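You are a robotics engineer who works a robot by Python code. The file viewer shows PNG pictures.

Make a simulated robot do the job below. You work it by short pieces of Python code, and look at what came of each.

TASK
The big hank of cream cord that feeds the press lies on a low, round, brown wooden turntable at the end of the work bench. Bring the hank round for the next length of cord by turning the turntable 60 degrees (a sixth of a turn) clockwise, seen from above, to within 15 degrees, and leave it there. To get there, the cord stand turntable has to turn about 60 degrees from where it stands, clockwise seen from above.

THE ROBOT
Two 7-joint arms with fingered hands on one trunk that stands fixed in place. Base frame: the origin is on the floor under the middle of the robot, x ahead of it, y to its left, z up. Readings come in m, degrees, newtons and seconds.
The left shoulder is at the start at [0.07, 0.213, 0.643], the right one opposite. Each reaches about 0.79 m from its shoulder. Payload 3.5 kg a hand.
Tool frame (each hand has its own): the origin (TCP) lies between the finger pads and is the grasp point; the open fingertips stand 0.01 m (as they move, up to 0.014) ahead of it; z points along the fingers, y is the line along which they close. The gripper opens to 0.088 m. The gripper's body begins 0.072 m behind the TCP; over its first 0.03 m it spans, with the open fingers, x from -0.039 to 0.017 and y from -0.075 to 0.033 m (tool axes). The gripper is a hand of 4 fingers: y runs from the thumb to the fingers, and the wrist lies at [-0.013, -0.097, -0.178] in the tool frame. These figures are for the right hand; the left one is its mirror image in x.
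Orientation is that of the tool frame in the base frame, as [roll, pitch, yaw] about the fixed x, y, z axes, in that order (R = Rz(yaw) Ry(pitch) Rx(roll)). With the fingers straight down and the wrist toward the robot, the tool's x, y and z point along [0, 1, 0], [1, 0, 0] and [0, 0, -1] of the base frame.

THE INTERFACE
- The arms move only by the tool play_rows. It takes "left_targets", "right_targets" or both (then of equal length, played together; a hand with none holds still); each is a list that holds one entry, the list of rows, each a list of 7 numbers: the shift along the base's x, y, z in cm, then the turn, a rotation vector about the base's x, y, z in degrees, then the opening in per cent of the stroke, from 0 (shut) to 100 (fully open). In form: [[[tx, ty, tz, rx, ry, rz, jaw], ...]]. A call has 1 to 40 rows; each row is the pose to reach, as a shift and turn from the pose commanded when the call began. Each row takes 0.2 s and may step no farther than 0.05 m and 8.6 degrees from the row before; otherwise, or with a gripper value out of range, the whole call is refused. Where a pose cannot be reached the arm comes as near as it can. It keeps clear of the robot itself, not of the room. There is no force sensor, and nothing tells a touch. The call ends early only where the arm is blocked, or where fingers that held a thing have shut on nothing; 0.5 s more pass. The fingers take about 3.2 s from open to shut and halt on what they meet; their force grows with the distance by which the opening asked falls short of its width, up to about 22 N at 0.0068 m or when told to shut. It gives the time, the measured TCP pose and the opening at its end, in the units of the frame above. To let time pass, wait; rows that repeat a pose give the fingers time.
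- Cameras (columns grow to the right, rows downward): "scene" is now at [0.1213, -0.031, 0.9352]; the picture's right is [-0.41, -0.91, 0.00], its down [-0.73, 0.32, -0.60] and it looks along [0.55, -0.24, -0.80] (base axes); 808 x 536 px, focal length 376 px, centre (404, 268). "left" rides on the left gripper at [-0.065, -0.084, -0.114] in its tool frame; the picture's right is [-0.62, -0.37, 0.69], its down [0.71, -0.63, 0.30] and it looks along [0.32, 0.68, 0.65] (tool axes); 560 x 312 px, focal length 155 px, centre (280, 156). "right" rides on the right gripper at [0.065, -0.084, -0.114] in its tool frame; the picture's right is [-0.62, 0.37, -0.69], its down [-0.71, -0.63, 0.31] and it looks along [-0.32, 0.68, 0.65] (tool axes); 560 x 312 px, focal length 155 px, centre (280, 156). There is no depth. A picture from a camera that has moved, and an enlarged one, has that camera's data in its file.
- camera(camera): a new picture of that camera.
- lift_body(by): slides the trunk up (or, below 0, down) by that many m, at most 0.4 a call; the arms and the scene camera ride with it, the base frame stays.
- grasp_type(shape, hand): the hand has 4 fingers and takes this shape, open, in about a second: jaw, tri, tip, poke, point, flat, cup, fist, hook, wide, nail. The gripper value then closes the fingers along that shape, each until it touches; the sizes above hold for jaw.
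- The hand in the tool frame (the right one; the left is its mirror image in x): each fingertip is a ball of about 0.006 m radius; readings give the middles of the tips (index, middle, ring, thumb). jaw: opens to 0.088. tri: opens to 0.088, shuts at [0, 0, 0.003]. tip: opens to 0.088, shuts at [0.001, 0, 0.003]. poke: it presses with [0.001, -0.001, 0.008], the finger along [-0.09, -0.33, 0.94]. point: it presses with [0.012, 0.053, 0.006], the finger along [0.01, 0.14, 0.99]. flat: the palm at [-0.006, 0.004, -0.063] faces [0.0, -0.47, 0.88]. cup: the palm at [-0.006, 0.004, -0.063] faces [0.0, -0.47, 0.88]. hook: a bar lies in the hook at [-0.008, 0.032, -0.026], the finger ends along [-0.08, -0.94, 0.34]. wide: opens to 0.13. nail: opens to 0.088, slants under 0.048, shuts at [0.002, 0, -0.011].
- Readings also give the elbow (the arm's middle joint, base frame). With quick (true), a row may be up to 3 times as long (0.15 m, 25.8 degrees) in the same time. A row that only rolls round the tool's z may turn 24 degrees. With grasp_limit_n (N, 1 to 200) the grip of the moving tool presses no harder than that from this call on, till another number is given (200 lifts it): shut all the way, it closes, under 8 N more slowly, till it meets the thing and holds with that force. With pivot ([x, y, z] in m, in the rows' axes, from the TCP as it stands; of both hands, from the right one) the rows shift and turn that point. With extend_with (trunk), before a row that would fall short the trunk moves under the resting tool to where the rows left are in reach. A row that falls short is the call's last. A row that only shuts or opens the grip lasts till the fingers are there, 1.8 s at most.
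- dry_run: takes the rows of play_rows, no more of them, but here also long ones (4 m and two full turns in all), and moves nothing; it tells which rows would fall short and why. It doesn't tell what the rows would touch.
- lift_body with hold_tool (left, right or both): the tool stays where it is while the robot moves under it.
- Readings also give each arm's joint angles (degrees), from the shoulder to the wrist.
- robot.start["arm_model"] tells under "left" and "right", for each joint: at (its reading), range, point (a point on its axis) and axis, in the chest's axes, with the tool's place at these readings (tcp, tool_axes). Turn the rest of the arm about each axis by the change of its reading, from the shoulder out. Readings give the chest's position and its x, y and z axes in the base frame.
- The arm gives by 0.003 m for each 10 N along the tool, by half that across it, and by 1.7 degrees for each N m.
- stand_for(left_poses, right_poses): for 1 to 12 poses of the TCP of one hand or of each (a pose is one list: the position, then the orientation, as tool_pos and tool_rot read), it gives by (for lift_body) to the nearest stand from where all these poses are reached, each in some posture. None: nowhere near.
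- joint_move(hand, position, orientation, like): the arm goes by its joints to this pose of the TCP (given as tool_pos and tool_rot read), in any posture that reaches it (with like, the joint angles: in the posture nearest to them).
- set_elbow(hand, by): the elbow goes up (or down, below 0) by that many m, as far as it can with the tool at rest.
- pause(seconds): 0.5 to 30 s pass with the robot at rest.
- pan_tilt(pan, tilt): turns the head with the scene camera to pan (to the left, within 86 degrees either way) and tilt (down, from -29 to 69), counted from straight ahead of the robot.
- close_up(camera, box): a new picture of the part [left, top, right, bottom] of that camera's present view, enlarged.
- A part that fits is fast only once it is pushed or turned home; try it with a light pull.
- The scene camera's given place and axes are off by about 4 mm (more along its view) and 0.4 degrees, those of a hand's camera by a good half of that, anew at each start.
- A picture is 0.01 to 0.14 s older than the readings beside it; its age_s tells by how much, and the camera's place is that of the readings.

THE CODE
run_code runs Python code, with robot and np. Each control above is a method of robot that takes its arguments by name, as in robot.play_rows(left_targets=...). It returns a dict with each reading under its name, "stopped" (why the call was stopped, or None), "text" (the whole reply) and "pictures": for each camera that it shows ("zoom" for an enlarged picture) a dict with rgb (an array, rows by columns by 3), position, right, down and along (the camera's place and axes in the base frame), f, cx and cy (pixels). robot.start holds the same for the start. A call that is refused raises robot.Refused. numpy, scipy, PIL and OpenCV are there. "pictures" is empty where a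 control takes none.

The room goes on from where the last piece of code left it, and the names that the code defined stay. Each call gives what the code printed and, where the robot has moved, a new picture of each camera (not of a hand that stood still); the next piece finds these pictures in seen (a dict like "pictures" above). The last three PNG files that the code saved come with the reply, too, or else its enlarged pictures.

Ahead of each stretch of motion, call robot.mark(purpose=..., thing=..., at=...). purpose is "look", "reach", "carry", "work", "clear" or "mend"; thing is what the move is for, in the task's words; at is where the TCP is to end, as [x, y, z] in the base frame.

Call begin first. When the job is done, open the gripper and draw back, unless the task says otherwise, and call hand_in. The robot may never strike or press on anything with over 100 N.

Request:
begin()

```text
The code runs in /workdir/runs/start0.
time: 0.0
left_tool_pos: [0.4332, 0.0708, 0.4732]
left_tool_rot: [-179.9, 0.1, 90.0]
left_width: 0.0876
left_shape: jaw
left_fingertips: [[-0.0049, 0.0488, 0.0022], [0.0092, 0.0495, 0.0031], [0.023, 0.0497, -0.0002], [-0.0002, -0.0504, 0.0012]]
left_joint angles: [149.0, 3.5, 42.2, 130.8, 40.4, 9.0, 23.3]
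left_elbow: [0.2424, 0.2096, 0.887]
right_tool_pos: [0.5242, -0.2516, 0.4851]
right_tool_rot: [-179.9, 0.0, 90.0]
right_width: 0.0879
right_shape: jaw
right_fingertips: [[0.0059, 0.0491, 0.0023], [-0.0095, 0.0501, 0.0029], [-0.0236, 0.0493, -0.0001], [0.0005, -0.0504, -0.0001]]
right_joint angles: [152.2, 7.7, -5.1, 116.3, -1.4, 1.5, -9.1]
right_elbow: [0.2315, -0.2554, 0.8901]
trunk travel left (down, up): [-0.206, 0.634]
chest position: [0.0022, 0.0004, 0.642]
chest axes: [[1.0, 0.0, -0.0028], [0.0, 1.0, 0.0006], [0.0028, -0.0006, 1.0]]
head pan, tilt: [-23.9, 52.8]
at 0 s; pictures: scene, right, left
```

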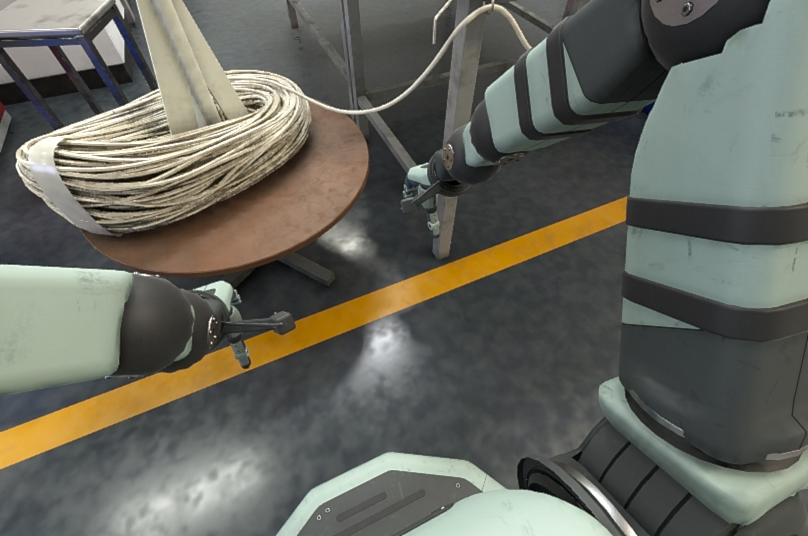

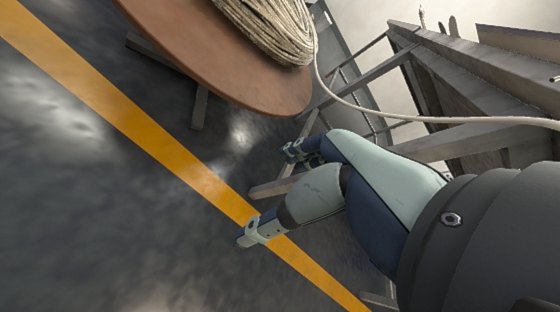

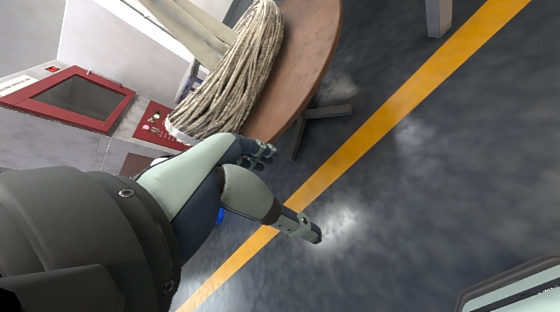

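```python
from PIL import Image
import json
S=robot.start
print(S.keys())
for k,p in S['pictures'].items():
    print(k,{a:(np.round(b,4).tolist() if a!='rgb' else b.shape) for a,b in p.items() if not isinstance(b,str)})
    Image.fromarray(p['rgb']).save(f'start_{k}.jpg',quality=98)
print(S['arm_model'])
P0=S['pictures']
z=robot.close_up(camera='scene',box=[0,0,404,300])
Z0=z['pictures']['zoom']
print({a:(np.round(b,4).tolist() if a!='rgb' else b.shape) for a,b in Z0.items() if not isinstance(b,str)})
z=robot.close_up(camera='right',box=[100,0,380,156]); ZR0=z['pictures']['zoom']
z=robot.close_up(camera='left',box=[120,0,400,170]); ZL0=z['pictures']['zoom']
```

```text
dict_keys(['stopped', 'text', 'time', 'left_tool_pos', 'left_tool_rot', 'left_width', 'left_shape', 'left_fingertips', 'left_joint angles', 'left_elbow', 'right_tool_pos', 'right_tool_rot', 'right_width', 'right_shape', 'right_fingertips', 'right_joint angles', 'right_elbow', 'trunk travel left (down, up)', 'chest position', 'chest axes', 'head pan, tilt', 'pictures', 'arm_model'])
scene {'position': [0.1213, -0.031, 0.9352], 'right': [-0.4059, -0.9139, 0.0006], 'down': [-0.7297, 0.3237, -0.6023], 'along': [0.5503, -0.2449, -0.7983], 'f': 376.5, 'cx': 404.0, 'cy': 268.0, 'age_s': 0.019, 'rgb': (536, 808, 3)}
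right {'position': [0.4419, -0.1872, 0.6001], 'right': [0.3681, -0.6213, 0.6917], 'down': [-0.6319, -0.713, -0.304], 'along': [0.682, -0.3251, -0.655], 'f': 155.2, 'cx': 280.0, 'cy': 156.0, 'age_s': 0.04, 'rgb': (312, 560, 3)}
left {'position': [0.35, 0.006, 0.5868], 'right': [-0.3693, -0.6186, -0.6935], 'down': [-0.6301, 0.7152, -0.3025], 'along': [0.6832, 0.3253, -0.6539], 'f': 155.2, 'cx': 280.0, 'cy': 156.0, 'age_s': 0.037, 'rgb': (312, 560, 3)}
{'left': {'at': [149.04, 3.54, 42.19, 130.79, 40.4, 9.0, 23.32], 'range': [[-66.0, 170.0], [-23.0, 147.0], [-147.0, 147.0], [2.0, 144.0], [-84.0, 84.0], [-115.0, 115.0], [-172.0, 172.0]], 'point': [[0.0682, 0.1458, 0.0003], [0.0682, 0.2133, 0.0002], [0.1134, 0.2188, 0.0761], [0.238, 0.2122, 0.2433], [0.298, 0.0794, 0.0739], [0.333, 0.0839, 0.0107], [0.3663, 0.0839, -0.033]], 'axis': [[0.0, -1.0, 0.0006], [-0.859, 0.0003, 0.512], [-0.511, -0.0623, -0.8573], [0.5535, 0.7393, -0.3836], [0.8165, -0.3909, 0.4249], [-0.3151, -0.9184, -0.2393], [-0.6055, 0.0003, 0.7959]], 'slides': [False, False, False, False, False, False, False], 'tcp': [0.4307, 0.0712, -0.1666], 'tool_axes': [[0.0, 1.0, -0.0004], [1.0, 0.0, 0.0046], [0.0046, -0.0004, -1.0]]}, 'right': {'at': [152.17, 7.66, -5.15, 116.31, -1.43, 1.46, -9.15], 'range': [[-66.0, 170.0], [-23.0, 147.0], [-147.0, 147.0], [2.0, 144.0], [-84.0, 84.0], [-115.0, 115.0], [-172.0, 172.0]], 'point': [[0.0682, -0.145, 0.0004], [0.0682, -0.2125, 0.0005], [0.1089, -0.2243, 0.0782], [0.2294, -0.2543, 0.2458], [0.3814, -0.2636, 0.0823], [0.4238, -0.2633, 0.0237], [0.4571, -0.2633, -0.0201]], 'axis': [[0.0, -1.0, 0.0006], [0.8856, -0.0003, -0.4644], [0.4602, -0.1328, 0.8778], [0.1411, 0.9871, 0.0754], [-0.801, 0.1586, -0.5773], [-0.1265, -0.9873, -0.0957], [0.6054, -0.0005, -0.796]], 'slides': [False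, False, False, False, False, False, False], 'tcp': [0.5214, -0.2508, -0.1537], 'tool_axes': [[0.0, 1.0, -0.0006], [1.0, 0.0, 0.0044], [0.0044, -0.0006, -1.0]]}}
{'position': [0.1213, -0.031, 0.9352], 'right': [-0.4059, -0.9139, 0.0006], 'down': [-0.7297, 0.3237, -0.6023], 'along': [0.5503, -0.2449, -0.7983], 'f': 672.7, 'cx': 721.8, 'cy': 478.8, 'age_s': 0.019, 'rgb': (536, 808, 3)}
at 0 s; pictures: 002_zoom.png, 003_zoom.png, 004_zoom.png
```

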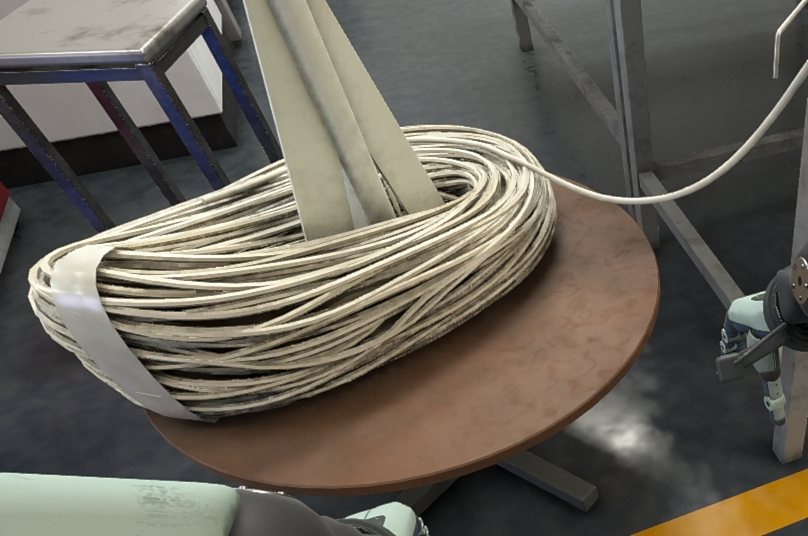

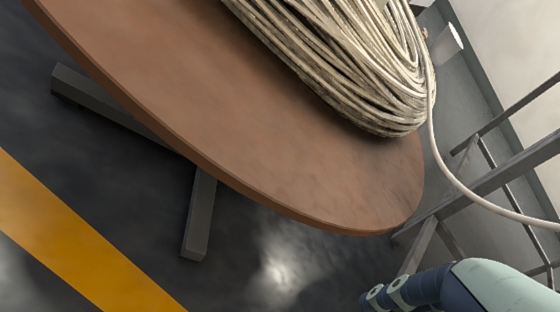

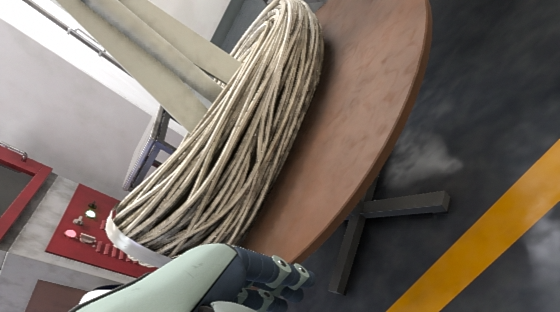

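```python
Zs={}
for n,(c,b) in {'a':('scene',[70,190,230,296]),'b':('scene',[210,190,370,296]),'c':('scene',[250,90,410,196]),
                'ra':('right',[100,0,220,100]),'rb':('right',[200,50,330,130]),'la':('left',[270,0,380,80]),'lb':('left',[230,70,350,160])}.items():
    Zs[n]=robot.close_up(camera=c,box=b)['pictures']['zoom']
    print(n,Zs[n]['f'],Zs[n]['cx'],Zs[n]['cy'],Zs[n]['rgb'].shape)
for n in 'abc': Image.fromarray(Zs[n]['rgb']).save(n+'.png')
```

```text
a 1901.3 1686.7 394.2 (536, 808, 3)
b 1901.3 979.7 394.2 (536, 808, 3)
c 1901.3 777.7 899.2 (536, 808, 3)
ra 484.3 654.4 486.7 (312, 560, 3)
rb 605.3 338.5 413.4 (312, 560, 3)
la 605.3 104.5 608.4 (312, 560, 3)
lb 538.1 245.3 298.1 (312, 560, 3)
at 0 s; pictures: a.png, b.png, c.png
```

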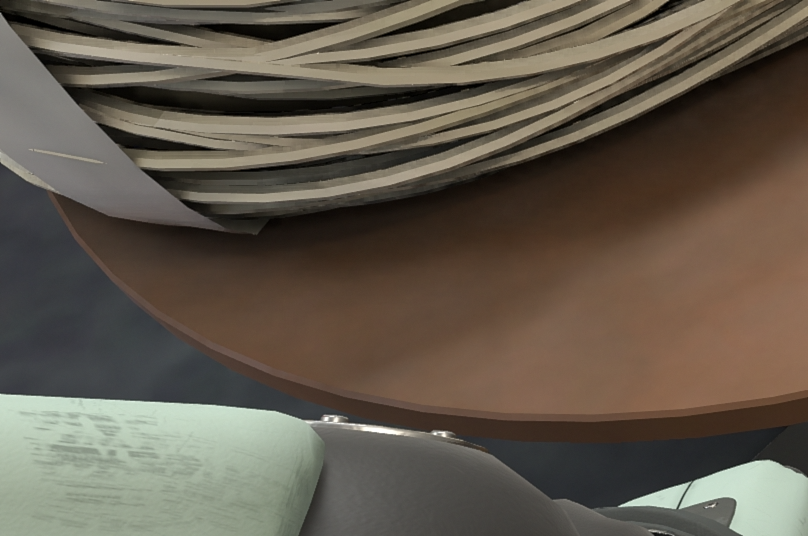

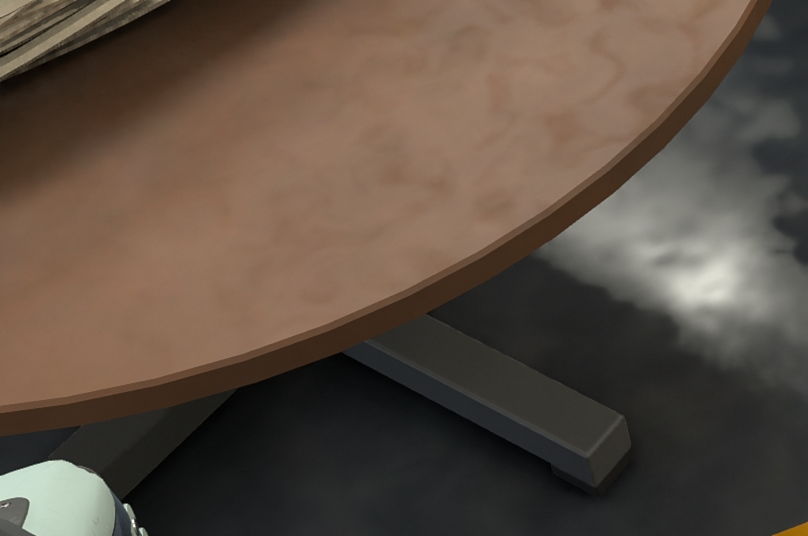

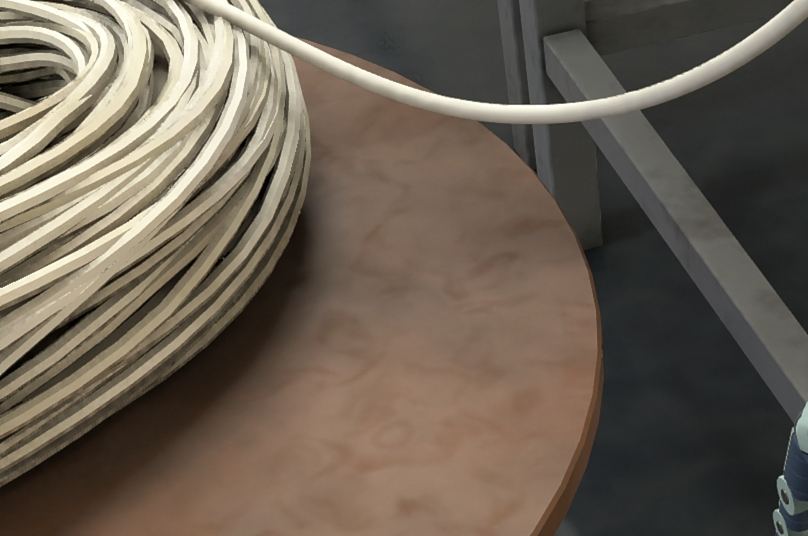

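```python
im=np.vstack([np.hstack([Zs['ra']['rgb'],Zs['rb']['rgb']]),np.hstack([Zs['la']['rgb'],Zs['lb']['rgb']])])
Image.fromarray(im).save('hands.png')
```

```text
at 0 s; pictures: hands.png
```

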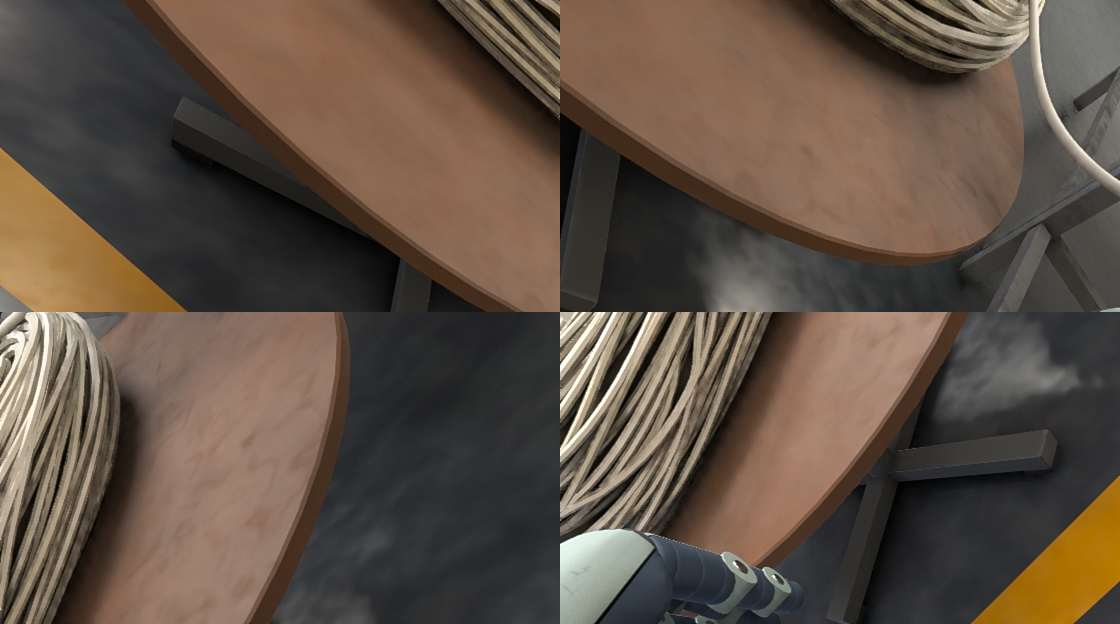

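```python
import cv2
from scipy.optimize import least_squares
from scipy.spatial.transform import Rotation as Rot
def ray(p,u,v):
    d=np.array(p['along'])+np.array(p['right'])*(u-p['cx'])/p['f']+np.array(p['down'])*(v-p['cy'])/p['f']
    return np.array(p['position']),d/np.linalg.norm(d)
def onz(p,u,v,z):
    o,d=ray(p,u,v); return o+d*(z-o[2])/d[2]
def proj(p,X):
    X=np.atleast_2d(X)-np.array(p['position'])
    a=X@np.array(p['along'])
    return np.stack([p['cx']+p['f']*(X@np.array(p['right']))/a,p['cy']+p['f']*(X@np.array(p['down']))/a],1)
def tri(obs):
    A=np.zeros((3,3));b=np.zeros(3)
    for p,u,v in obs:
        o,d=ray(p,u,v);M=np.eye(3)-np.outer(d,d);A+=M;b+=M@o
    X=np.linalg.solve(A,b)
    return X,[np.round(proj(p,X)[0]-[u,v],1).tolist() for p,u,v in obs]
# upper edge of side face (below the chamfer), lower edge of side face
top={'a':[(300,385),(400,407),(500,419),(600,421),(700,414),(800,399)],
     'b':[(100,397),(250,358),(400,299),(500,246),(600,177),(700,84)],
     'c':[(601,350),(580,450),(545,520)],
     'ra':[(200,75),(300,168),(400,238),(500,301)],
     'rb':[(40,119),(140,179),(240,228),(340,254)],
     'la':[(338,48),(322,138),(283,238)],
     'lb':[(370,43),(320,118),(250,205)]}
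def brown(rgb):
    f=cv2.GaussianBlur(rgb.astype(np.float32),(0,0),1.0)
    return (f[...,0]-f[...,2])/(f.sum(2)+10)
bot={}
def edge_down(n,us,v0):
    B=brown(Zs[n]['rgb']);out=[]
    for u,v in zip(us,v0):
        while v<B.shape[0]-1 and B[v,u]>0.09: v+=1
        out.append((u,v))
    return out
def edge_right(n,pts):
    B=brown(Zs[n]['rgb']);out=[]
    for u,v in pts:
        while u<B.shape[1]-1 and B[v,u]>0.09: u+=1
        out.append((u,v))
    return out
for n in ['a','b','ra','rb']:
    pts=top[n] if n!='ra' else top[n][:3]
    bot[n]=edge_down(n,[p[0] for p in pts],[p[1]+3 for p in pts])
for n in ['la','lb']:
    bot[n]=edge_right(n,[(p[0]+3,p[1]) for p in top[n]])
print(bot)
def res(x):
    cx,cy,R,zt,zb=x;r=[]
    for D,z in((top,zt),(bot,zb)):
        for n,pts in D.items():
            for u,v in pts:
                X=onz(Zs[n],u,v,z); r.append(np.hypot(X[0]-cx,X[1]-cy)-R)
    return np.array(r)
f=least_squares(res,[0.85,0.1,0.3,0.35,0.33])
print(f.x,np.round(f.fun*1000,1))
```

```text
{'a': [(300, 398), (400, 425), (500, 439), (600, 443), (700, 438), (800, 424)], 'b': [(100, 422), (250, 386), (400, 326), (500, 273), (600, 203), (700, 108)], 'ra': [(200, 86), (300, 182), (400, 259)], 'rb': [(40, 143), (140, 202), (240, 246), (340, 266)], 'la': [(351, 48), (339, 138), (304, 238)], 'lb': [(388, 43), (341, 118), (269, 205)]}
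[1.00857335 0.04548811 0.34640711 0.34309367 0.32862719] [ 1.   0.   0.   0.  -0.1 -0.2 -0.5 -0.8 -1.  -1.  -1.3 -1.  -4.  -3.5
 -3.   6.1  6.3  0.5 -0.5  2.   0.   0.9  2.2  0.3 -0.3 -2.6  0.4 -2.1
 -2.   0.3 -0.  -0.2 -0.1  0.2  0.1 -0.3  0.4 -0.8 -1.  -1.9 -2.3 -1.1
  0.8  1.2  1.8  1.7  2.6  4.5  2.4  0.8 -0.9 -0.  -0.8 -3.3]
at 0 s; pictures: none, as the robot has not moved
```

```python
robot.mark(purpose="look",thing="turntable with the hank of cord",at=S['left_tool_pos'])
r=robot.pan_tilt(pan=0,tilt=36)
print(r['text'])
```

```text
time: 1.3
left_tool_pos: [0.4332, 0.0708, 0.4729]
left_tool_rot: [-179.9, 0.0, 90.0]
left_width: 0.0876
left_shape: jaw
left_fingertips: [[-0.0049, 0.0488, 0.0022], [0.0092, 0.0495, 0.0031], [0.023, 0.0497, -0.0002], [-0.0002, -0.0504, 0.0012]]
left_joint angles: [149.0, 3.5, 42.2, 130.7, 40.4, 8.9, 23.3]
left_elbow: [0.2402, 0.2117, 0.8862]
right_tool_pos: [0.5238, -0.2514, 0.4853]
right_tool_rot: [-179.9, -0.1, 90.0]
right_width: 0.0877
right_shape: jaw
right_fingertips: [[0.0059, 0.0491, 0.0023], [-0.0095, 0.0501, 0.0029], [-0.0236, 0.0493, -0.0001], [0.0005, -0.0504, -0.0001]]
right_joint angles: [152.2, 7.7, -5.1, 116.3, -1.4, 1.4, -9.1]
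right_elbow: [0.2315, -0.2554, 0.8901]
trunk travel left (down, up): [-0.206, 0.634]
chest position: [0.0021, 0.0004, 0.642]
chest axes: [[1.0, 0.0, -0.0028], [0.0, 1.0, 0.0006], [0.0028, -0.0006, 1.0]]
head pan, tilt: [-0.1, 36.0]
at 1 s; pictures: scene
```

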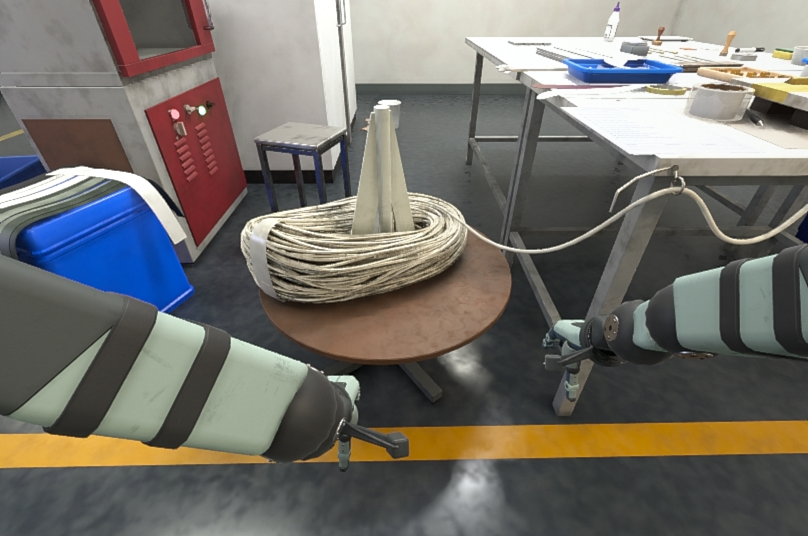

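```python
P1=seen['scene']
print({a:(np.round(b,4).tolist() if a!='rgb' else b.shape) for a,b in P1.items() if not isinstance(b,str)})
Z1=robot.close_up(camera='scene',box=[220,160,540,372])['pictures']['zoom']
Z1v=robot.close_up(camera='scene',box=[280,95,490,235])['pictures']['zoom']
C=np.array(f.x[:2]);R=f.x[2];zt,zb=f.x[3:]
def overlay(p,name,extra=None):
    im=p['rgb'].copy()
    th=np.radians(np.arange(0,360,5))
    for z,col in((zt,(0,255,0)),(zb,(255,255,0))):
        X=np.stack([C[0]+R*np.cos(th),C[1]+R*np.sin(th),np.full_like(th,z)],1)
        ok=(X-np.array(p['position']))@np.array(p['along'])>0.02
        for (u,v),t,o in zip(proj(p,X),np.arange(0,360,5),ok):
            if o and abs(u)<5000 and abs(v)<5000:
                cv2.circle(im,(int(round(u)),int(round(v))),1,col,-1)
                if t%30==0 and z==zt: cv2.putText(im,str(t),(int(u),int(v)-4),0,0.4,col,1)
    Image.fromarray(im).save(name)
overlay(Z1,'ov.png'); Image.fromarray(Z1v['rgb']).save('v.png')
```

```text
{'position': [0.1412, -0.0006, 0.9594], 'right': [-0.0015, -1.0, -0.0006], 'down': [-0.5895, 0.0013, -0.8078], 'along': [0.8078, -0.0009, -0.5895], 'f': 376.5, 'cx': 404.0, 'cy': 268.0, 'age_s': 0.028, 'rgb': (536, 808, 3)}
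at 1 s; pictures: ov.png, v.png
```

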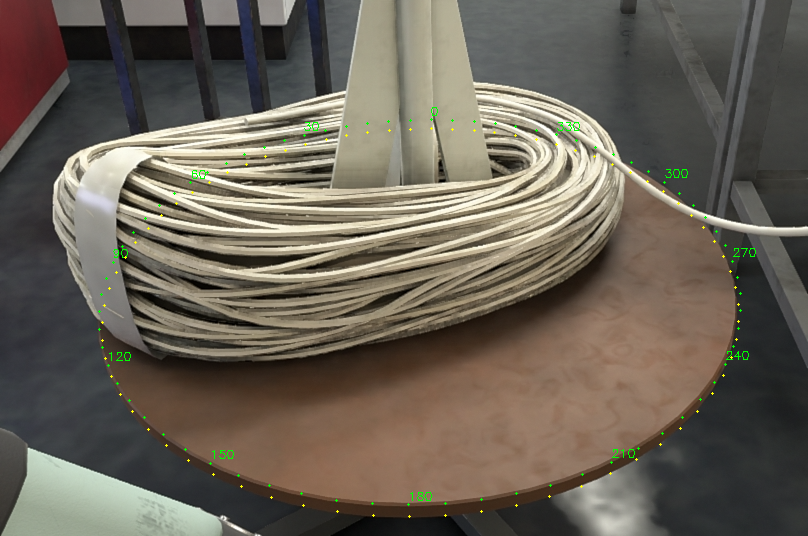

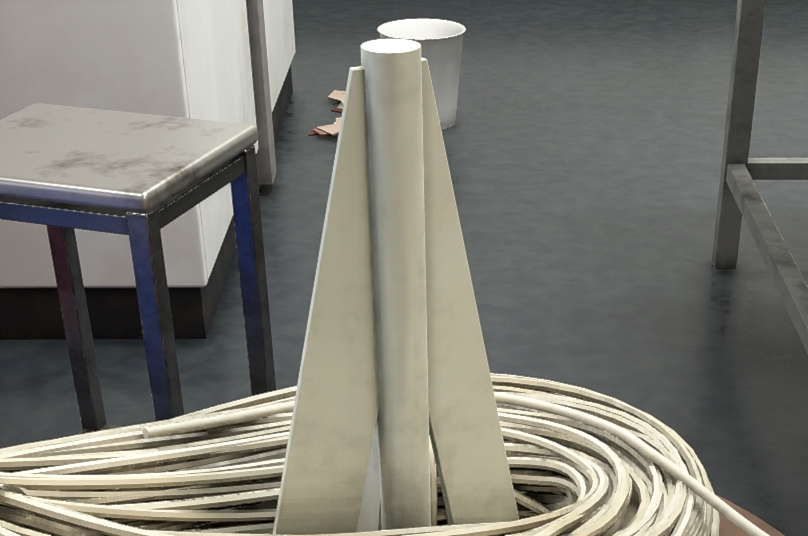

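```python
AM=S['arm_model']
def fk(q,hand='left',chest=np.array([0.0022,0.0004,0.642])):
    m=AM[hand];Rm=np.eye(3);t=np.zeros(3);pts=[]
    for i in range(7):
        a=np.array(m['axis'][i]);a/=np.linalg.norm(a);p=np.array(m['point'][i])
        pts.append(Rm@p+t)
        Ri=Rot.from_rotvec(a*np.radians(q[i]-m['at'][i])).as_matrix()
        t=t+Rm@(p-Ri@p);Rm=Rm@Ri
    CA=np.array(S['chest axes']).T
    T=Rm@np.array(m['tcp'])+t; O=Rm@np.array(m['tool_axes']).T
    return CA@T+chest,CA@O,np.array(pts)@CA.T+chest
q0=np.array(S['left_joint angles'])
print(fk(q0))
def ik(pos,O,qi,dz=0,hand='left',w=0.0003):
    rg=np.array(AM[hand]['range'])
    ch=np.array([0.0022,0.0004,0.642+dz])
    def r(q):
        p,o,_=fk(q,hand,ch)
        return np.r_[(p-pos)*10,Rot.from_matrix(o@O.T).as_rotvec()*2,(q-qi)*w]
    s=least_squares(r,np.clip(qi,rg[:,0]+3.1,rg[:,1]-3.1),bounds=(rg[:,0]+3,rg[:,1]-3))
    return s.x,np.linalg.norm(s.fun[:3])/10,np.degrees(np.linalg.norm(s.fun[3:6])/2)
def ori(yaw,pitch,up=True):
    z=np.array([np.cos(np.radians(pitch)),0,-np.sin(np.radians(pitch))])
    y=np.array([np.sin(np.radians(pitch)),0,np.cos(np.radians(pitch))])*(1 if up else -1)
    return Rot.from_euler('z',yaw,degrees=True).as_matrix()@np.stack([np.cross(y,z),y,z],1)
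def rim(a,r,z): return np.array([C[0]+r*np.cos(np.radians(a)),C[1]+r*np.sin(np.radians(a)),z])
def pose(p,O): return list(map(float,p))+list(map(float,Rot.from_matrix(O).as_euler('xyz',degrees=True)))
zm=(zt+zb)/2
for up in (True,False):
  for pitch in (0,15):
    for a0 in (195,200,205):
      for y0,y1 in ((a0-180,a0-240),(a0-190,a0-230),(a0-195,a0-225)):
        ps=[pose(rim(a0-60*s,R-0.022,zm),ori(y0+(y1-y0)*s,pitch,up)) for s in np.linspace(0,1,5)]
        o=robot.stand_for(left_poses=ps)
        print(up,pitch,a0,y0,y1,o['text'][:150].replace('\n',' | '))
```

```text
(array([0.43217973, 0.07163849, 0.47387479]), array([[ 8.53690298e-04,  1.00001365e+00,  9.83947159e-04],
       [ 9.99999379e-01, -8.58214349e-04,  1.01459749e-03],
       [ 1.01543249e-03,  9.83078370e-04, -1.00001376e+00]]), array([[0.07040084, 0.14619982, 0.64219652],
       [0.07040052, 0.21369988, 0.64213702],
       [0.11586788, 0.21909266, 0.71788528],
       [0.24104726, 0.21224381, 0.88464298],
       [0.30035798, 0.07961397, 0.71486649],
       [0.33513195, 0.08417017, 0.65154553],
       [0.36827384, 0.08420381, 0.60772523]]))
True 0 195 15 -45 by: None
True 0 195 5 -35 by: None
True 0 195 0 -30 by: None
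True 0 200 20 -40 by: None
True 0 200 10 -30 by: None
True 0 200 5 -25 by: None
True 0 205 25 -35 by: None
True 0 205 15 -25 by: None
True 0 205 10 -20 by: None
True 15 195 15 -45 by: None
True 15 195 5 -35 by: None
True 15 195 0 -30 by: None
True 15 200 20 -40 by: None
True 15 200 10 -30 by: None
True 15 200 5 -25 by: -0.2
True 15 205 25 -35 by: None
True 15 205 15 -25 by: None
True 15 205 10 -20 by: None
False 0 195 15 -45 by: None
False 0 195 5 -35 by: None
False 0 195 0 -30 by: None
False 0 200 20 -40 by: None
False 0 200 10 -30 by: -0.2
False 0 200 5 -25 by: -0.2
False 0 205 25 -35 by: None
False 0 205 15 -25 by: None
False 0 205 10 -20 by: None
False 15 195 15 -45 by: None
False 15 195 5 -35 by: None
False 15 195 0 -30 by: None
False 15 200 20 -40 by: None
False 15 200 10 -30 by: None
False 15 200 5 -25 by: None
False 15 205 25 -35 by: None
False 15 205 15 -25 by: None
False 15 205 10 -20 by: None
at 1 s; pictures: scene
```

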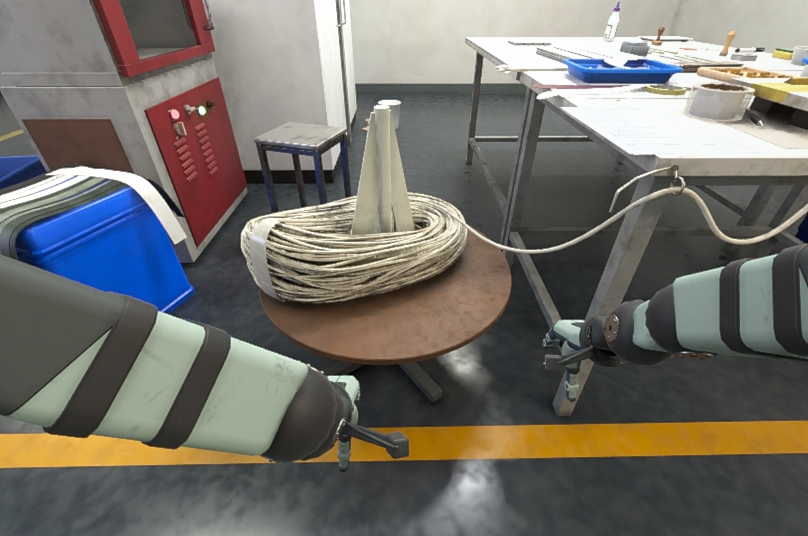

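```python
np.set_printoptions(precision=3,suppress=True,linewidth=170)
from scipy.spatial.transform import Slerp
def path_ik(poses,qi,dz):
    out=[]
    for p,O in poses:
        qi,e,er=ik(p,O,qi,dz); out.append((qi,e,er))
    return out
def arc(a0,y0,y1,pitch,up,r=R-0.02,n=13,tot=60):
    return [(rim(a0-tot*s,r,zm),ori(y0+(y1-y0)*s,pitch,up)) for s in np.linspace(0,1,n)]
dz=-0.2
pS,OS,_=fk(q0,chest=np.array([0.0022,0.0004,0.642+dz]))
sh=np.array([0.0704,0.2137,0.642+dz])
for up,pitch in ((True,0),(True,10),(True,20),(True,30),(False,0),(False,-10)):
    for a0,y0,y1 in ((200,20,-40),(200,10,-30),(200,5,-25),(200,0,-20),(200,-10,-10)):
        A=arc(a0,y0,y1,pitch,up)
        sl=Slerp([0,1],Rot.from_matrix([OS,A[0][1]]))
        ap=[(pS+(A[0][0]-pS)*s,sl(s).as_matrix()) for s in np.linspace(0,1,15)]
        o=path_ik(ap+A,q0,dz)
        wd=[np.linalg.norm(p+O@np.array([0.013,-0.097,-0.178])-sh) for p,O in (A[0],A[6],A[-1])]
        print(up,pitch,a0,y0,y1,'wd',np.round(wd,3),'err',round(max(x[1] for x in o[15:]),4),np.round(o[15][0]),np.round(o[21][0]),np.round(o[-1][0]))
```

```text
True 0 200 20 -40 wd [0.6   0.493 0.619] err 0.0156 [ 84. -20.  35.  39. -20.  91. -69.] [101. -12. -13.  73. -47. 101. -33.] [ 75.  12. -38.  11.  -0.  79.  53.]
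True 0 200 10 -30 wd [0.58  0.493 0.595] err 0.0041 [ 81. -20.  29.  34. -29.  86. -69.] [ 99. -12. -17.  69. -59. 102. -43.] [ 75.  11. -32.  12.  -3.  76.  42.]
True 0 200 5 -25 wd [0.571 0.493 0.584] err 0.0001 [ 84. -20.  26.  39. -19.  87. -54.] [102. -11. -11.  75. -40. 101. -28.] [ 80.  11. -26.  22. -24.  78.  16.]
True 0 200 0 -20 wd [0.564 0.493 0.575] err 0.0 [ 90. -20.  24.  46.  -4.  88. -35.] [104. -10.  -4.  78. -17. 101. -11.] [ 86.   6. -25.  36. -19.  83.  16.]
True 0 200 -10 -10 wd [0.554 0.493 0.56 ] err 0.0 [ 94. -20.  16.  52.  -4.  87. -22.] [105. -10.  -2.  78. -11. 101.  -7.] [ 92.   4. -17.  48. -14.  85.   8.]
True 10 200 20 -40 wd [0.583 0.467 0.601] err 0.0055 [ 84. -20.  46.  39. -15.  88. -71.] [109.  -9.  -8.  83. -45.  92. -34.] [ 77.  13. -48.  11.  -1.  75.  58.]
True 10 200 10 -30 wd [0.559 0.467 0.575] err 0.0 [ 91. -20.  43.  47.  20.  86. -31.] [112.  -9.   3.  87.   6.  92.   6.] [ 87.   3. -43.  38. -10.  82.  41.]
True 10 200 5 -25 wd [0.55  0.467 0.563] err 0.0 [ 94. -20.  39.  51.  28.  83. -18.] [112.  -9.   6.  86.  16.  92.  14.] [ 91.  -1. -39.  47.  -2.  82.  44.]
True 10 200 0 -20 wd [0.542 0.467 0.553] err 0.0 [ 97. -20.  34.  55.  30.  82. -10.] [111.  -9.   7.  86.  20.  92.  17.] [ 93.  -3. -34.  53.   3.  82.  42.]
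True 10 200 -10 -10 wd [0.53  0.467 0.537] err 0.0 [102. -20.  23.  62.  21.  80.  -3.] [112.  -9.   6.  86.  15.  92.  13.] [ 99.  -3. -22.  61.   4.  80.  29.]
True 20 200 20 -40 wd [0.569 0.448 0.588] err 0.0001 [ 87. -20.  60.  41.  14.  85. -52.] [119.  -7.   1.  93. -14.  81. -10.] [ 83.  11. -57.  19. -17.  74.  50.]
True 20 200 10 -30 wd [0.544 0.448 0.56 ] err 0.0 [ 95. -20.  51.  50.  41.  77. -17.] [118. -12.   4.  92.  19.  81.  20.] [ 91.  -3. -54.  49.  -7.  80.  52.]
True 20 200 5 -25 wd [0.534 0.448 0.548] err 0.0 [ 99. -20.  45.  55.  44.  74.  -7.] [118. -13.   4.  92.  23.  81.  24.] [ 93.  -7. -50.  56.  -3.  78.  51.]
True 20 200 0 -20 wd [0.525 0.448 0.536] err 0.0 [103. -20.  38.  60.  43.  71.   0.] [118. -13.   4.  92.  25.  81.  26.] [ 96.  -9. -45.  61.   0.  77.  48.]
True 20 200 -10 -10 wd [0.513 0.448 0.519] err 0.0 [109. -20.  26.  68.  29.  69.   5.] [118. -12.   4.  92.  20.  81.  21.] [104.  -8. -31.  69.   2.  72.  35.]
True 30 200 20 -40 wd [0.561 0.436 0.58 ] err 0.0001 [ 90. -20.  70.  41.  35.  80. -41.] [124.  -5.   5.  96. -10.  68. -10.] [ 87.  13. -62.  18. -35.  66.  39.]
True 30 200 10 -30 wd [0.535 0.436 0.551] err 0.0 [ 99. -20.  55.  51.  52.  66. -11.] [125. -13.   1.  96.   6.  69.  12.] [ 95.  -1. -60.  48. -36.  70.  31.]
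True 30 200 5 -25 wd [0.524 0.436 0.538] err 0.0 [104. -20.  47.  57.  51.  61.  -2.] [125. -15.  -0.  96.   9.  68.  17.] [ 98.  -5. -56.  56. -32.  70.  30.]
True 30 200 0 -20 wd [0.515 0.436 0.527] err 0.0 [109. -20.  39.  63.  47.  58.   4.] [125. -16.  -1.  96.  11.  68.  19.] [101.  -9. -51.  63. -26.  68.  31.]
True 30 200 -10 -10 wd [0.502 0.436 0.509] err 0.0 [115. -20.  27.  72.  30.  57.   7.] [125. -15.  -0.  96.   9.  68.  17.] [108. -10. -36.  72. -15.  62.  26.]
False 0 200 20 -40 wd [0.587 0.449 0.563] err 0.0358 [ 116.  -20.   48.   58.   55.    8. -169.] [ 136.  -18.   -3.   92.   -8.   11. -169.] [  94.   10. -100.    9.  -56.   50. -128.]
False 0 200 10 -30 wd [0.561 0.449 0.541] err 0.0262 [ 120.  -20.   41.   63.   45.    4. -169.] [ 136.  -18.   -3.   92.   -8.   11. -169.] [ 106.    3.  -51.   40.  -62.   11. -166.]
False 0 200 5 -25 wd [0.55  0.449 0.532] err 0.0222 [ 122.  -20.   37.   66.   39.    3. -169.] [ 136.  -18.   -3.   92.   -8.   11. -169.] [ 110.   -1.  -48.   50.  -57.   10. -168.]
False 0 200 0 -20 wd [0.54  0.449 0.524] err 0.0187 [ 124.  -20.   33.   68.   33.    2. -169.] [ 136.  -18.   -3.   92.   -8.   11. -169.] [ 113.   -4.  -43.   58.  -50.    9. -169.]
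False 0 200 -10 -10 wd [0.524 0.449 0.514] err 0.0 [107.  -7.  68.  58.  50.  18. 147.] [112.  24.  64.  89.  43.  23. 142.] [109.  34.  58.  68.  29.   3. 121.]
False -10 200 20 -40 wd [0.581 0.437 0.556] err 0.0378 [ 112.  -20.   51.   60.   59.   22. -169.] [ 134.  -18.   -1.   96.   -4.   27. -169.] [  94.   10.  -76.   19.  -62.   43. -150.]
False -10 200 10 -30 wd [0.553 0.437 0.532] err 0.0272 [ 117.  -20.   44.   65.   50.   19. -169.] [ 134.  -18.   -1.   96.   -4.   27. -169.] [ 103.   -1.  -59.   47.  -61.   31. -166.]
False -10 200 5 -25 wd [0.541 0.437 0.522] err 0.0227 [ 119.  -20.   40.   68.   44.   18. -169.] [ 134.  -18.   -1.   96.   -4.   27. -169.] [ 107.   -5.  -53.   56.  -56.   29. -168.]
False -10 200 0 -20 wd [0.53  0.437 0.514] err 0.019 [ 121.  -20.   36.   70.   38.   17. -169.] [ 134.  -18.   -1.   96.   -4.   27. -169.] [ 110.   -7.  -47.   63.  -49.   26. -169.]
False -10 200 -10 -10 wd [0.512 0.437 0.502] err 0.0 [101.  -2.  73.  66.  43.  36. 141.] [107.  29.  66.  94.  33.  37. 135.] [105.  39.  60.  74.  17.  13. 116.]
at 1 s; pictures: none, as the robot has not moved
```

```python
print('bench leg foot',onz(P1,565,414,0),'bin',onz(P1,192,295,0))
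G=rim(199,R-0.02,zm)
robot.mark(purpose="reach",thing="rim of the turntable",at=G.tolist())
r=robot.lift_body(by=-0.2)
print(r['text'])
```

```text
bench leg foot [ 0.756 -0.455  0.   ] bin [1.277 0.833 0.   ]
time: 4.3
left_tool_pos: [0.4328, 0.0715, 0.2737]
left_tool_rot: [-179.9, 0.0, 90.0]
left_width: 0.0876
left_shape: jaw
left_fingertips: [[-0.0049, 0.0488, 0.0022], [0.0092, 0.0495, 0.0031], [0.023, 0.0497, -0.0002], [-0.0002, -0.0504, 0.0012]]
left_joint angles: [149.0, 3.6, 42.2, 130.7, 40.4, 8.9, 23.2]
left_elbow: [0.2413, 0.2128, 0.6864]
right_tool_pos: [0.5241, -0.2503, 0.2862]
right_tool_rot: [-179.9, -0.1, 90.0]
right_width: 0.0877
right_shape: jaw
right_fingertips: [[0.0059, 0.0491, 0.0023], [-0.0095, 0.0501, 0.0029], [-0.0236, 0.0493, -0.0001], [0.0005, -0.0504, -0.0001]]
right_joint angles: [152.1, 7.7, -5.0, 116.1, -1.4, 1.2, -9.0]
right_elbow: [0.2304, -0.2534, 0.6897]
trunk travel left (down, up): [-0.006, 0.834]
chest position: [0.0017, 0.0002, 0.4421]
chest axes: [[1.0, 0.0, -0.0028], [0.0, 1.0, 0.0006], [0.0028, -0.0006, 1.0]]
head pan, tilt: [-0.1, 36.0]
at 4 s; pictures: scene, right, left
```

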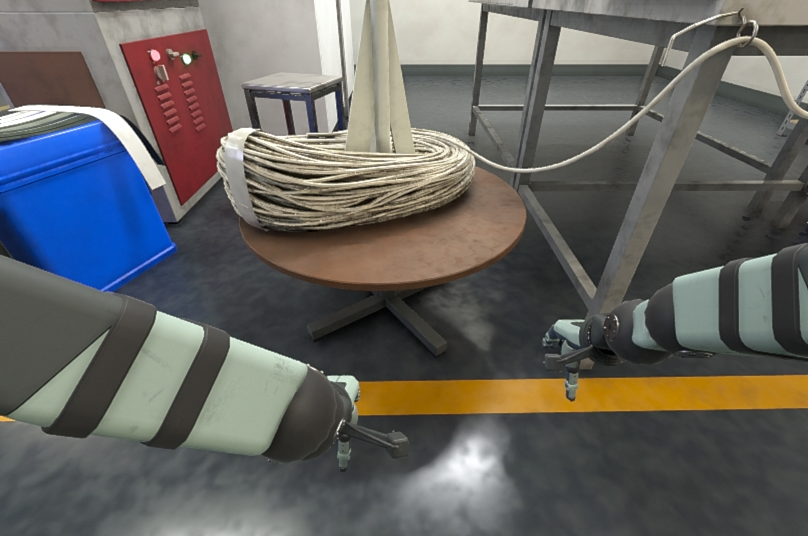

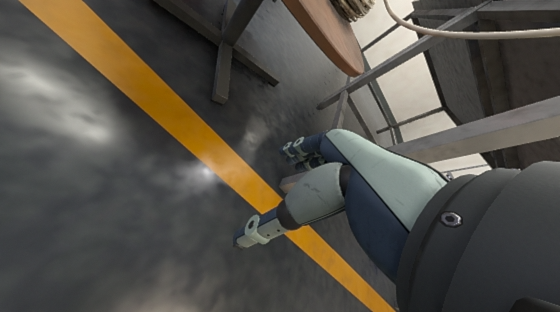

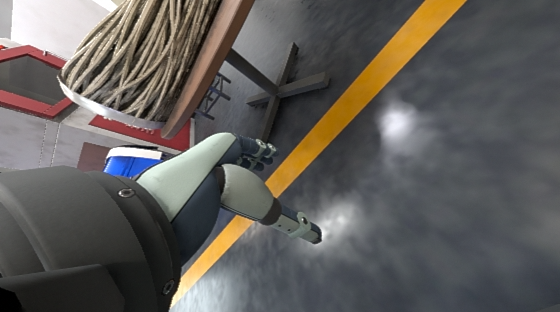

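```python
ST=r
P2=dict(seen)
Z2=robot.close_up(camera='scene',box=[210,100,540,319])['pictures']['zoom']
Z2n=robot.close_up(camera='scene',box=[370,210,530,316])['pictures']['zoom']
Z2l=robot.close_up(camera='left',box=[100,0,350,140])['pictures']['zoom']
Z2r=robot.close_up(camera='right',box=[250,0,400,84])['pictures']['zoom']
overlay(Z2,'o1.png');overlay(Z2l,'o2.png');overlay(Z2r,'o3.png')
```

```text
at 4 s; pictures: o1.png, o2.png, o3.png
```

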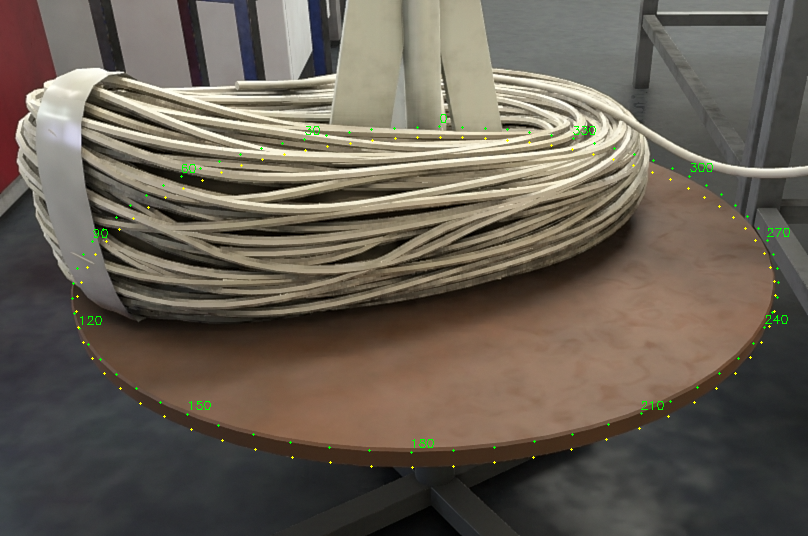

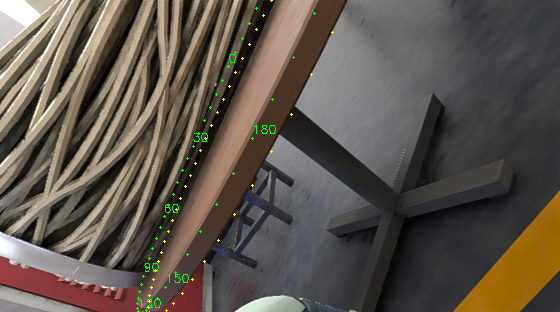

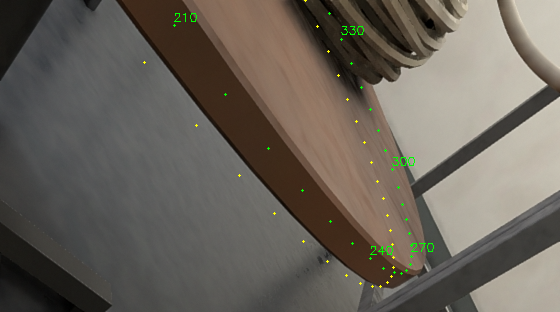

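```python
Zs.update({'z1':Z1,'z2':Z2,'z2l':Z2l,'z2r':Z2r})
top['z2r']=[(191,20),(232,80),(282,145),(335,207),(380,250)]
top['z2l']=[(305,15),(264,95),(226,168),(195,224)]
top['z2']=[(190,412),(290,441),(410,451),(530,442),(640,413),(720,372),(770,262),(745,218),(715,192)]
top['z1']=[(210,460),(300,492),(410,504),(520,491),(610,457),(680,407),(735,285),(720,240)]
def edge_dir(n,pts,d):
    B=brown(Zs[n]['rgb']);out=[]
    for u,v in pts:
        u+=3*d[0];v+=3*d[1]
        while 0<u<B.shape[1]-1 and 0<v<B.shape[0]-1 and B[v,u]>0.09: u+=d[0];v+=d[1]
        out.append((u,v))
    return out
bot['z2r']=edge_dir('z2r',top['z2r'],(-1,0))
bot['z2l']=edge_dir('z2l',top['z2l'],(1,0))
bot['z2']=edge_dir('z2',top['z2'][:6],(0,1))
bot['z1']=edge_dir('z1',top['z1'][:6],(0,1))
print({k:bot[k] for k in ('z2r','z2l','z2','z1')})
th=np.radians(np.arange(0,360,0.5))
def res(x):
    cx,cy,R_,zt_,zb_=x;r=[]
    for D,z in((top,zt_),(bot,zb_)):
        X=np.stack([cx+R_*np.cos(th),cy+R_*np.sin(th),np.full_like(th,z)],1)[200:640]
        for n,pts in D.items():
            U=proj(Zs[n],X)
            for uv in pts:
                i=min(np.argmin(((U-uv)**2).sum(1)),len(U)-2);t=U[i+1]-U[i];t/=np.linalg.norm(t)
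                d=uv-U[i]; r.append((t[0]*d[1]-t[1]*d[0])/Zs[n]['f'])
    return np.array(r)
f2=least_squares(res,f.x+[0,0,0,.003,.003],diff_step=1e-4)
print(np.round(f2.x,4).tolist(),np.degrees(f2.fun.std()))
C=np.array(f2.x[:2]);R=f2.x[2];zt,zb=f2.x[3:];zm=(zt+zb)/2
# axis from the post under the disc and the pole's top
print('pole top',onz(Z1v,391,47,0.75), 'hub',tri([(Z2l,397,207),(Z2,433,478)]))
```

```text
{'z2r': [(131, 20), (178, 80), (230, 145), (284, 207), (327, 250)], 'z2l': [(339, 15), (299, 95), (260, 168), (229, 224)], 'z2': [(190, 428), (290, 457), (410, 467), (530, 459), (640, 426), (720, 383)], 'z1': [(210, 474), (300, 507), (410, 519), (520, 506), (610, 472), (680, 427)]}
[0.9956, 0.0441, 0.3395, 0.3486, 0.3331] 0.27979153409549284
pole top [1.048 0.049 0.75 ] hub (array([1.013, 0.043, 0.021]), [[-2.3, 3.1], [6.0, 0.1]])
at 4 s; pictures: none, as the robot has not moved
```

```python
def cur(st,hand='left'):
    return np.array(st[hand+'_tool_pos']),Rot.from_euler('xyz',st[hand+'_tool_rot'],degrees=True).as_matrix()
def rows(base,poses,jaws):
    p0,O0=base
    if np.isscalar(jaws): jaws=[jaws]*len(poses)
    return [[list(map(float,np.r_[(p-p0)*100,Rot.from_matrix(O@O0.T).as_rotvec(degrees=True),j])) for (p,O),j in zip(poses,jaws)]]
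def ease(n,k=0.25):
    t=(np.arange(n)+0.5)/n; v=np.minimum(1,np.minimum(t,1-t)/k); return np.cumsum(v)/v.sum()
base=cur(ST)
def plan(a0,y0,y1,pitch,ins=0.02):
    A=[(rim(a0-60*s,R-ins,zm),ori(y0+(y1-y0)*s,pitch)) for s in np.r_[0,ease(20)]]
    h=np.array([np.cos(np.radians(y0)),np.sin(np.radians(y0)),0])
    pre=A[0][0]-0.06*h
    sl=Slerp([0,1],Rot.from_matrix([base[1],A[0][1]]))
    c=pre-0.06*h
    ap=[((1-s)**2*base[0]+2*s*(1-s)*c+s*s*pre,sl(s).as_matrix()) for s in ease(14)]
    return ap,A
for prm in ((198,8,-30,12),(198,8,-32,15),(199,10,-30,12),(199,6,-26,10)):
    ap,A=plan(*prm)
    o=path_ik(ap+A,q0,-0.2)
    print(prm,[np.round(o[i][0]).tolist() for i in (14,24,-1)],max(x[1] for x in o))
    print(robot.dry_run(left_targets=rows(base,ap+A,80))['text'])
```

```text
(198, 8, -30, 12) [[95.0, -20.0, 45.0, 53.0, 45.0, 84.0, -7.0], [113.0, -10.0, 7.0, 88.0, 33.0, 91.0, 31.0], [87.0, -0.0, -46.0, 42.0, 8.0, 82.0, 60.0]] 0.017225893072453848
left hand would fall short: row 8, 9, 10, 11, 12, 13, 14, 15, 16, 17, 18, 19, 20, 21, 22, 23, 24 (row 8: the arm would meet the robot's body; short by 0.023 m and 7.0 degrees; another posture of the arm reaches the last pose; with extend_with the robot looks for a place from which the rows are in reach)
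left fingertips at the last pose, as now bent (base frame): [[0.766, 0.247, 0.389], [0.774, 0.258, 0.39], [0.779, 0.272, 0.39], [0.75, 0.262, 0.292]]
(198, 8, -32, 15) [[97.0, -20.0, 47.0, 54.0, 50.0, 81.0, -4.0], [115.0, -12.0, 3.0, 90.0, 33.0, 87.0, 34.0], [87.0, -0.0, -51.0, 42.0, 7.0, 81.0, 63.0]] 0.01394682192389898
left hand would fall short: row 8, 9, 10, 11, 12, 13, 14, 15, 16, 17, 18, 19, 20 (row 8: the arm would meet the robot's body; short by 0.011 m and 4.0 degrees; another posture of the arm reaches the last pose; with extend_with the robot looks for a place from which the rows are in reach)
left fingertips at the last pose, as now bent (base frame): [[0.768, 0.245, 0.388], [0.776, 0.257, 0.389], [0.781, 0.27, 0.39], [0.748, 0.264, 0.293]]
(199, 10, -30, 12) [[94.0, -20.0, 47.0, 51.0, 39.0, 85.0, -16.0], [114.0, -9.0, 8.0, 89.0, 27.0, 91.0, 23.0], [89.0, -1.0, -46.0, 45.0, 4.0, 84.0, 55.0]] 0.020947563647508577
left hand would fall short: row 8, 9, 10, 11, 12, 13, 14, 15, 16, 17, 18, 19, 20, 21, 22, 23, 24 (row 8: the arm would meet the robot's body; short by 0.023 m and 7.0 degrees; another posture of the arm reaches the last pose; with extend_with the robot looks for a place from which the rows are in reach)
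left fingertips at the last pose, as now bent (base frame): [[0.762, 0.243, 0.389], [0.77, 0.254, 0.39], [0.775, 0.268, 0.39], [0.746, 0.258, 0.292]]
(199, 6, -26, 10) [[95.0, -20.0, 42.0, 53.0, 39.0, 85.0, -10.0], [112.0, -8.0, 9.0, 88.0, 29.0, 93.0, 24.0], [90.0, -2.0, -40.0, 49.0, 8.0, 84.0, 53.0]] 0.01721324948713689
left hand would fall short: row 8, 9, 10, 11, 12, 13, 14, 15, 16, 17, 18, 19, 20, 21, 22, 23, 24, 25 (row 8: the arm would meet the robot's body; short by 0.022 m and 7.0 degrees; another posture of the arm reaches the last pose; with extend_with the robot looks for a place from which the rows are in reach)
left fingertips at the last pose, as now bent (base frame): [[0.762, 0.244, 0.389], [0.769, 0.256, 0.39], [0.772, 0.27, 0.391], [0.748, 0.256, 0.292]]
at 4 s; pictures: scene
```

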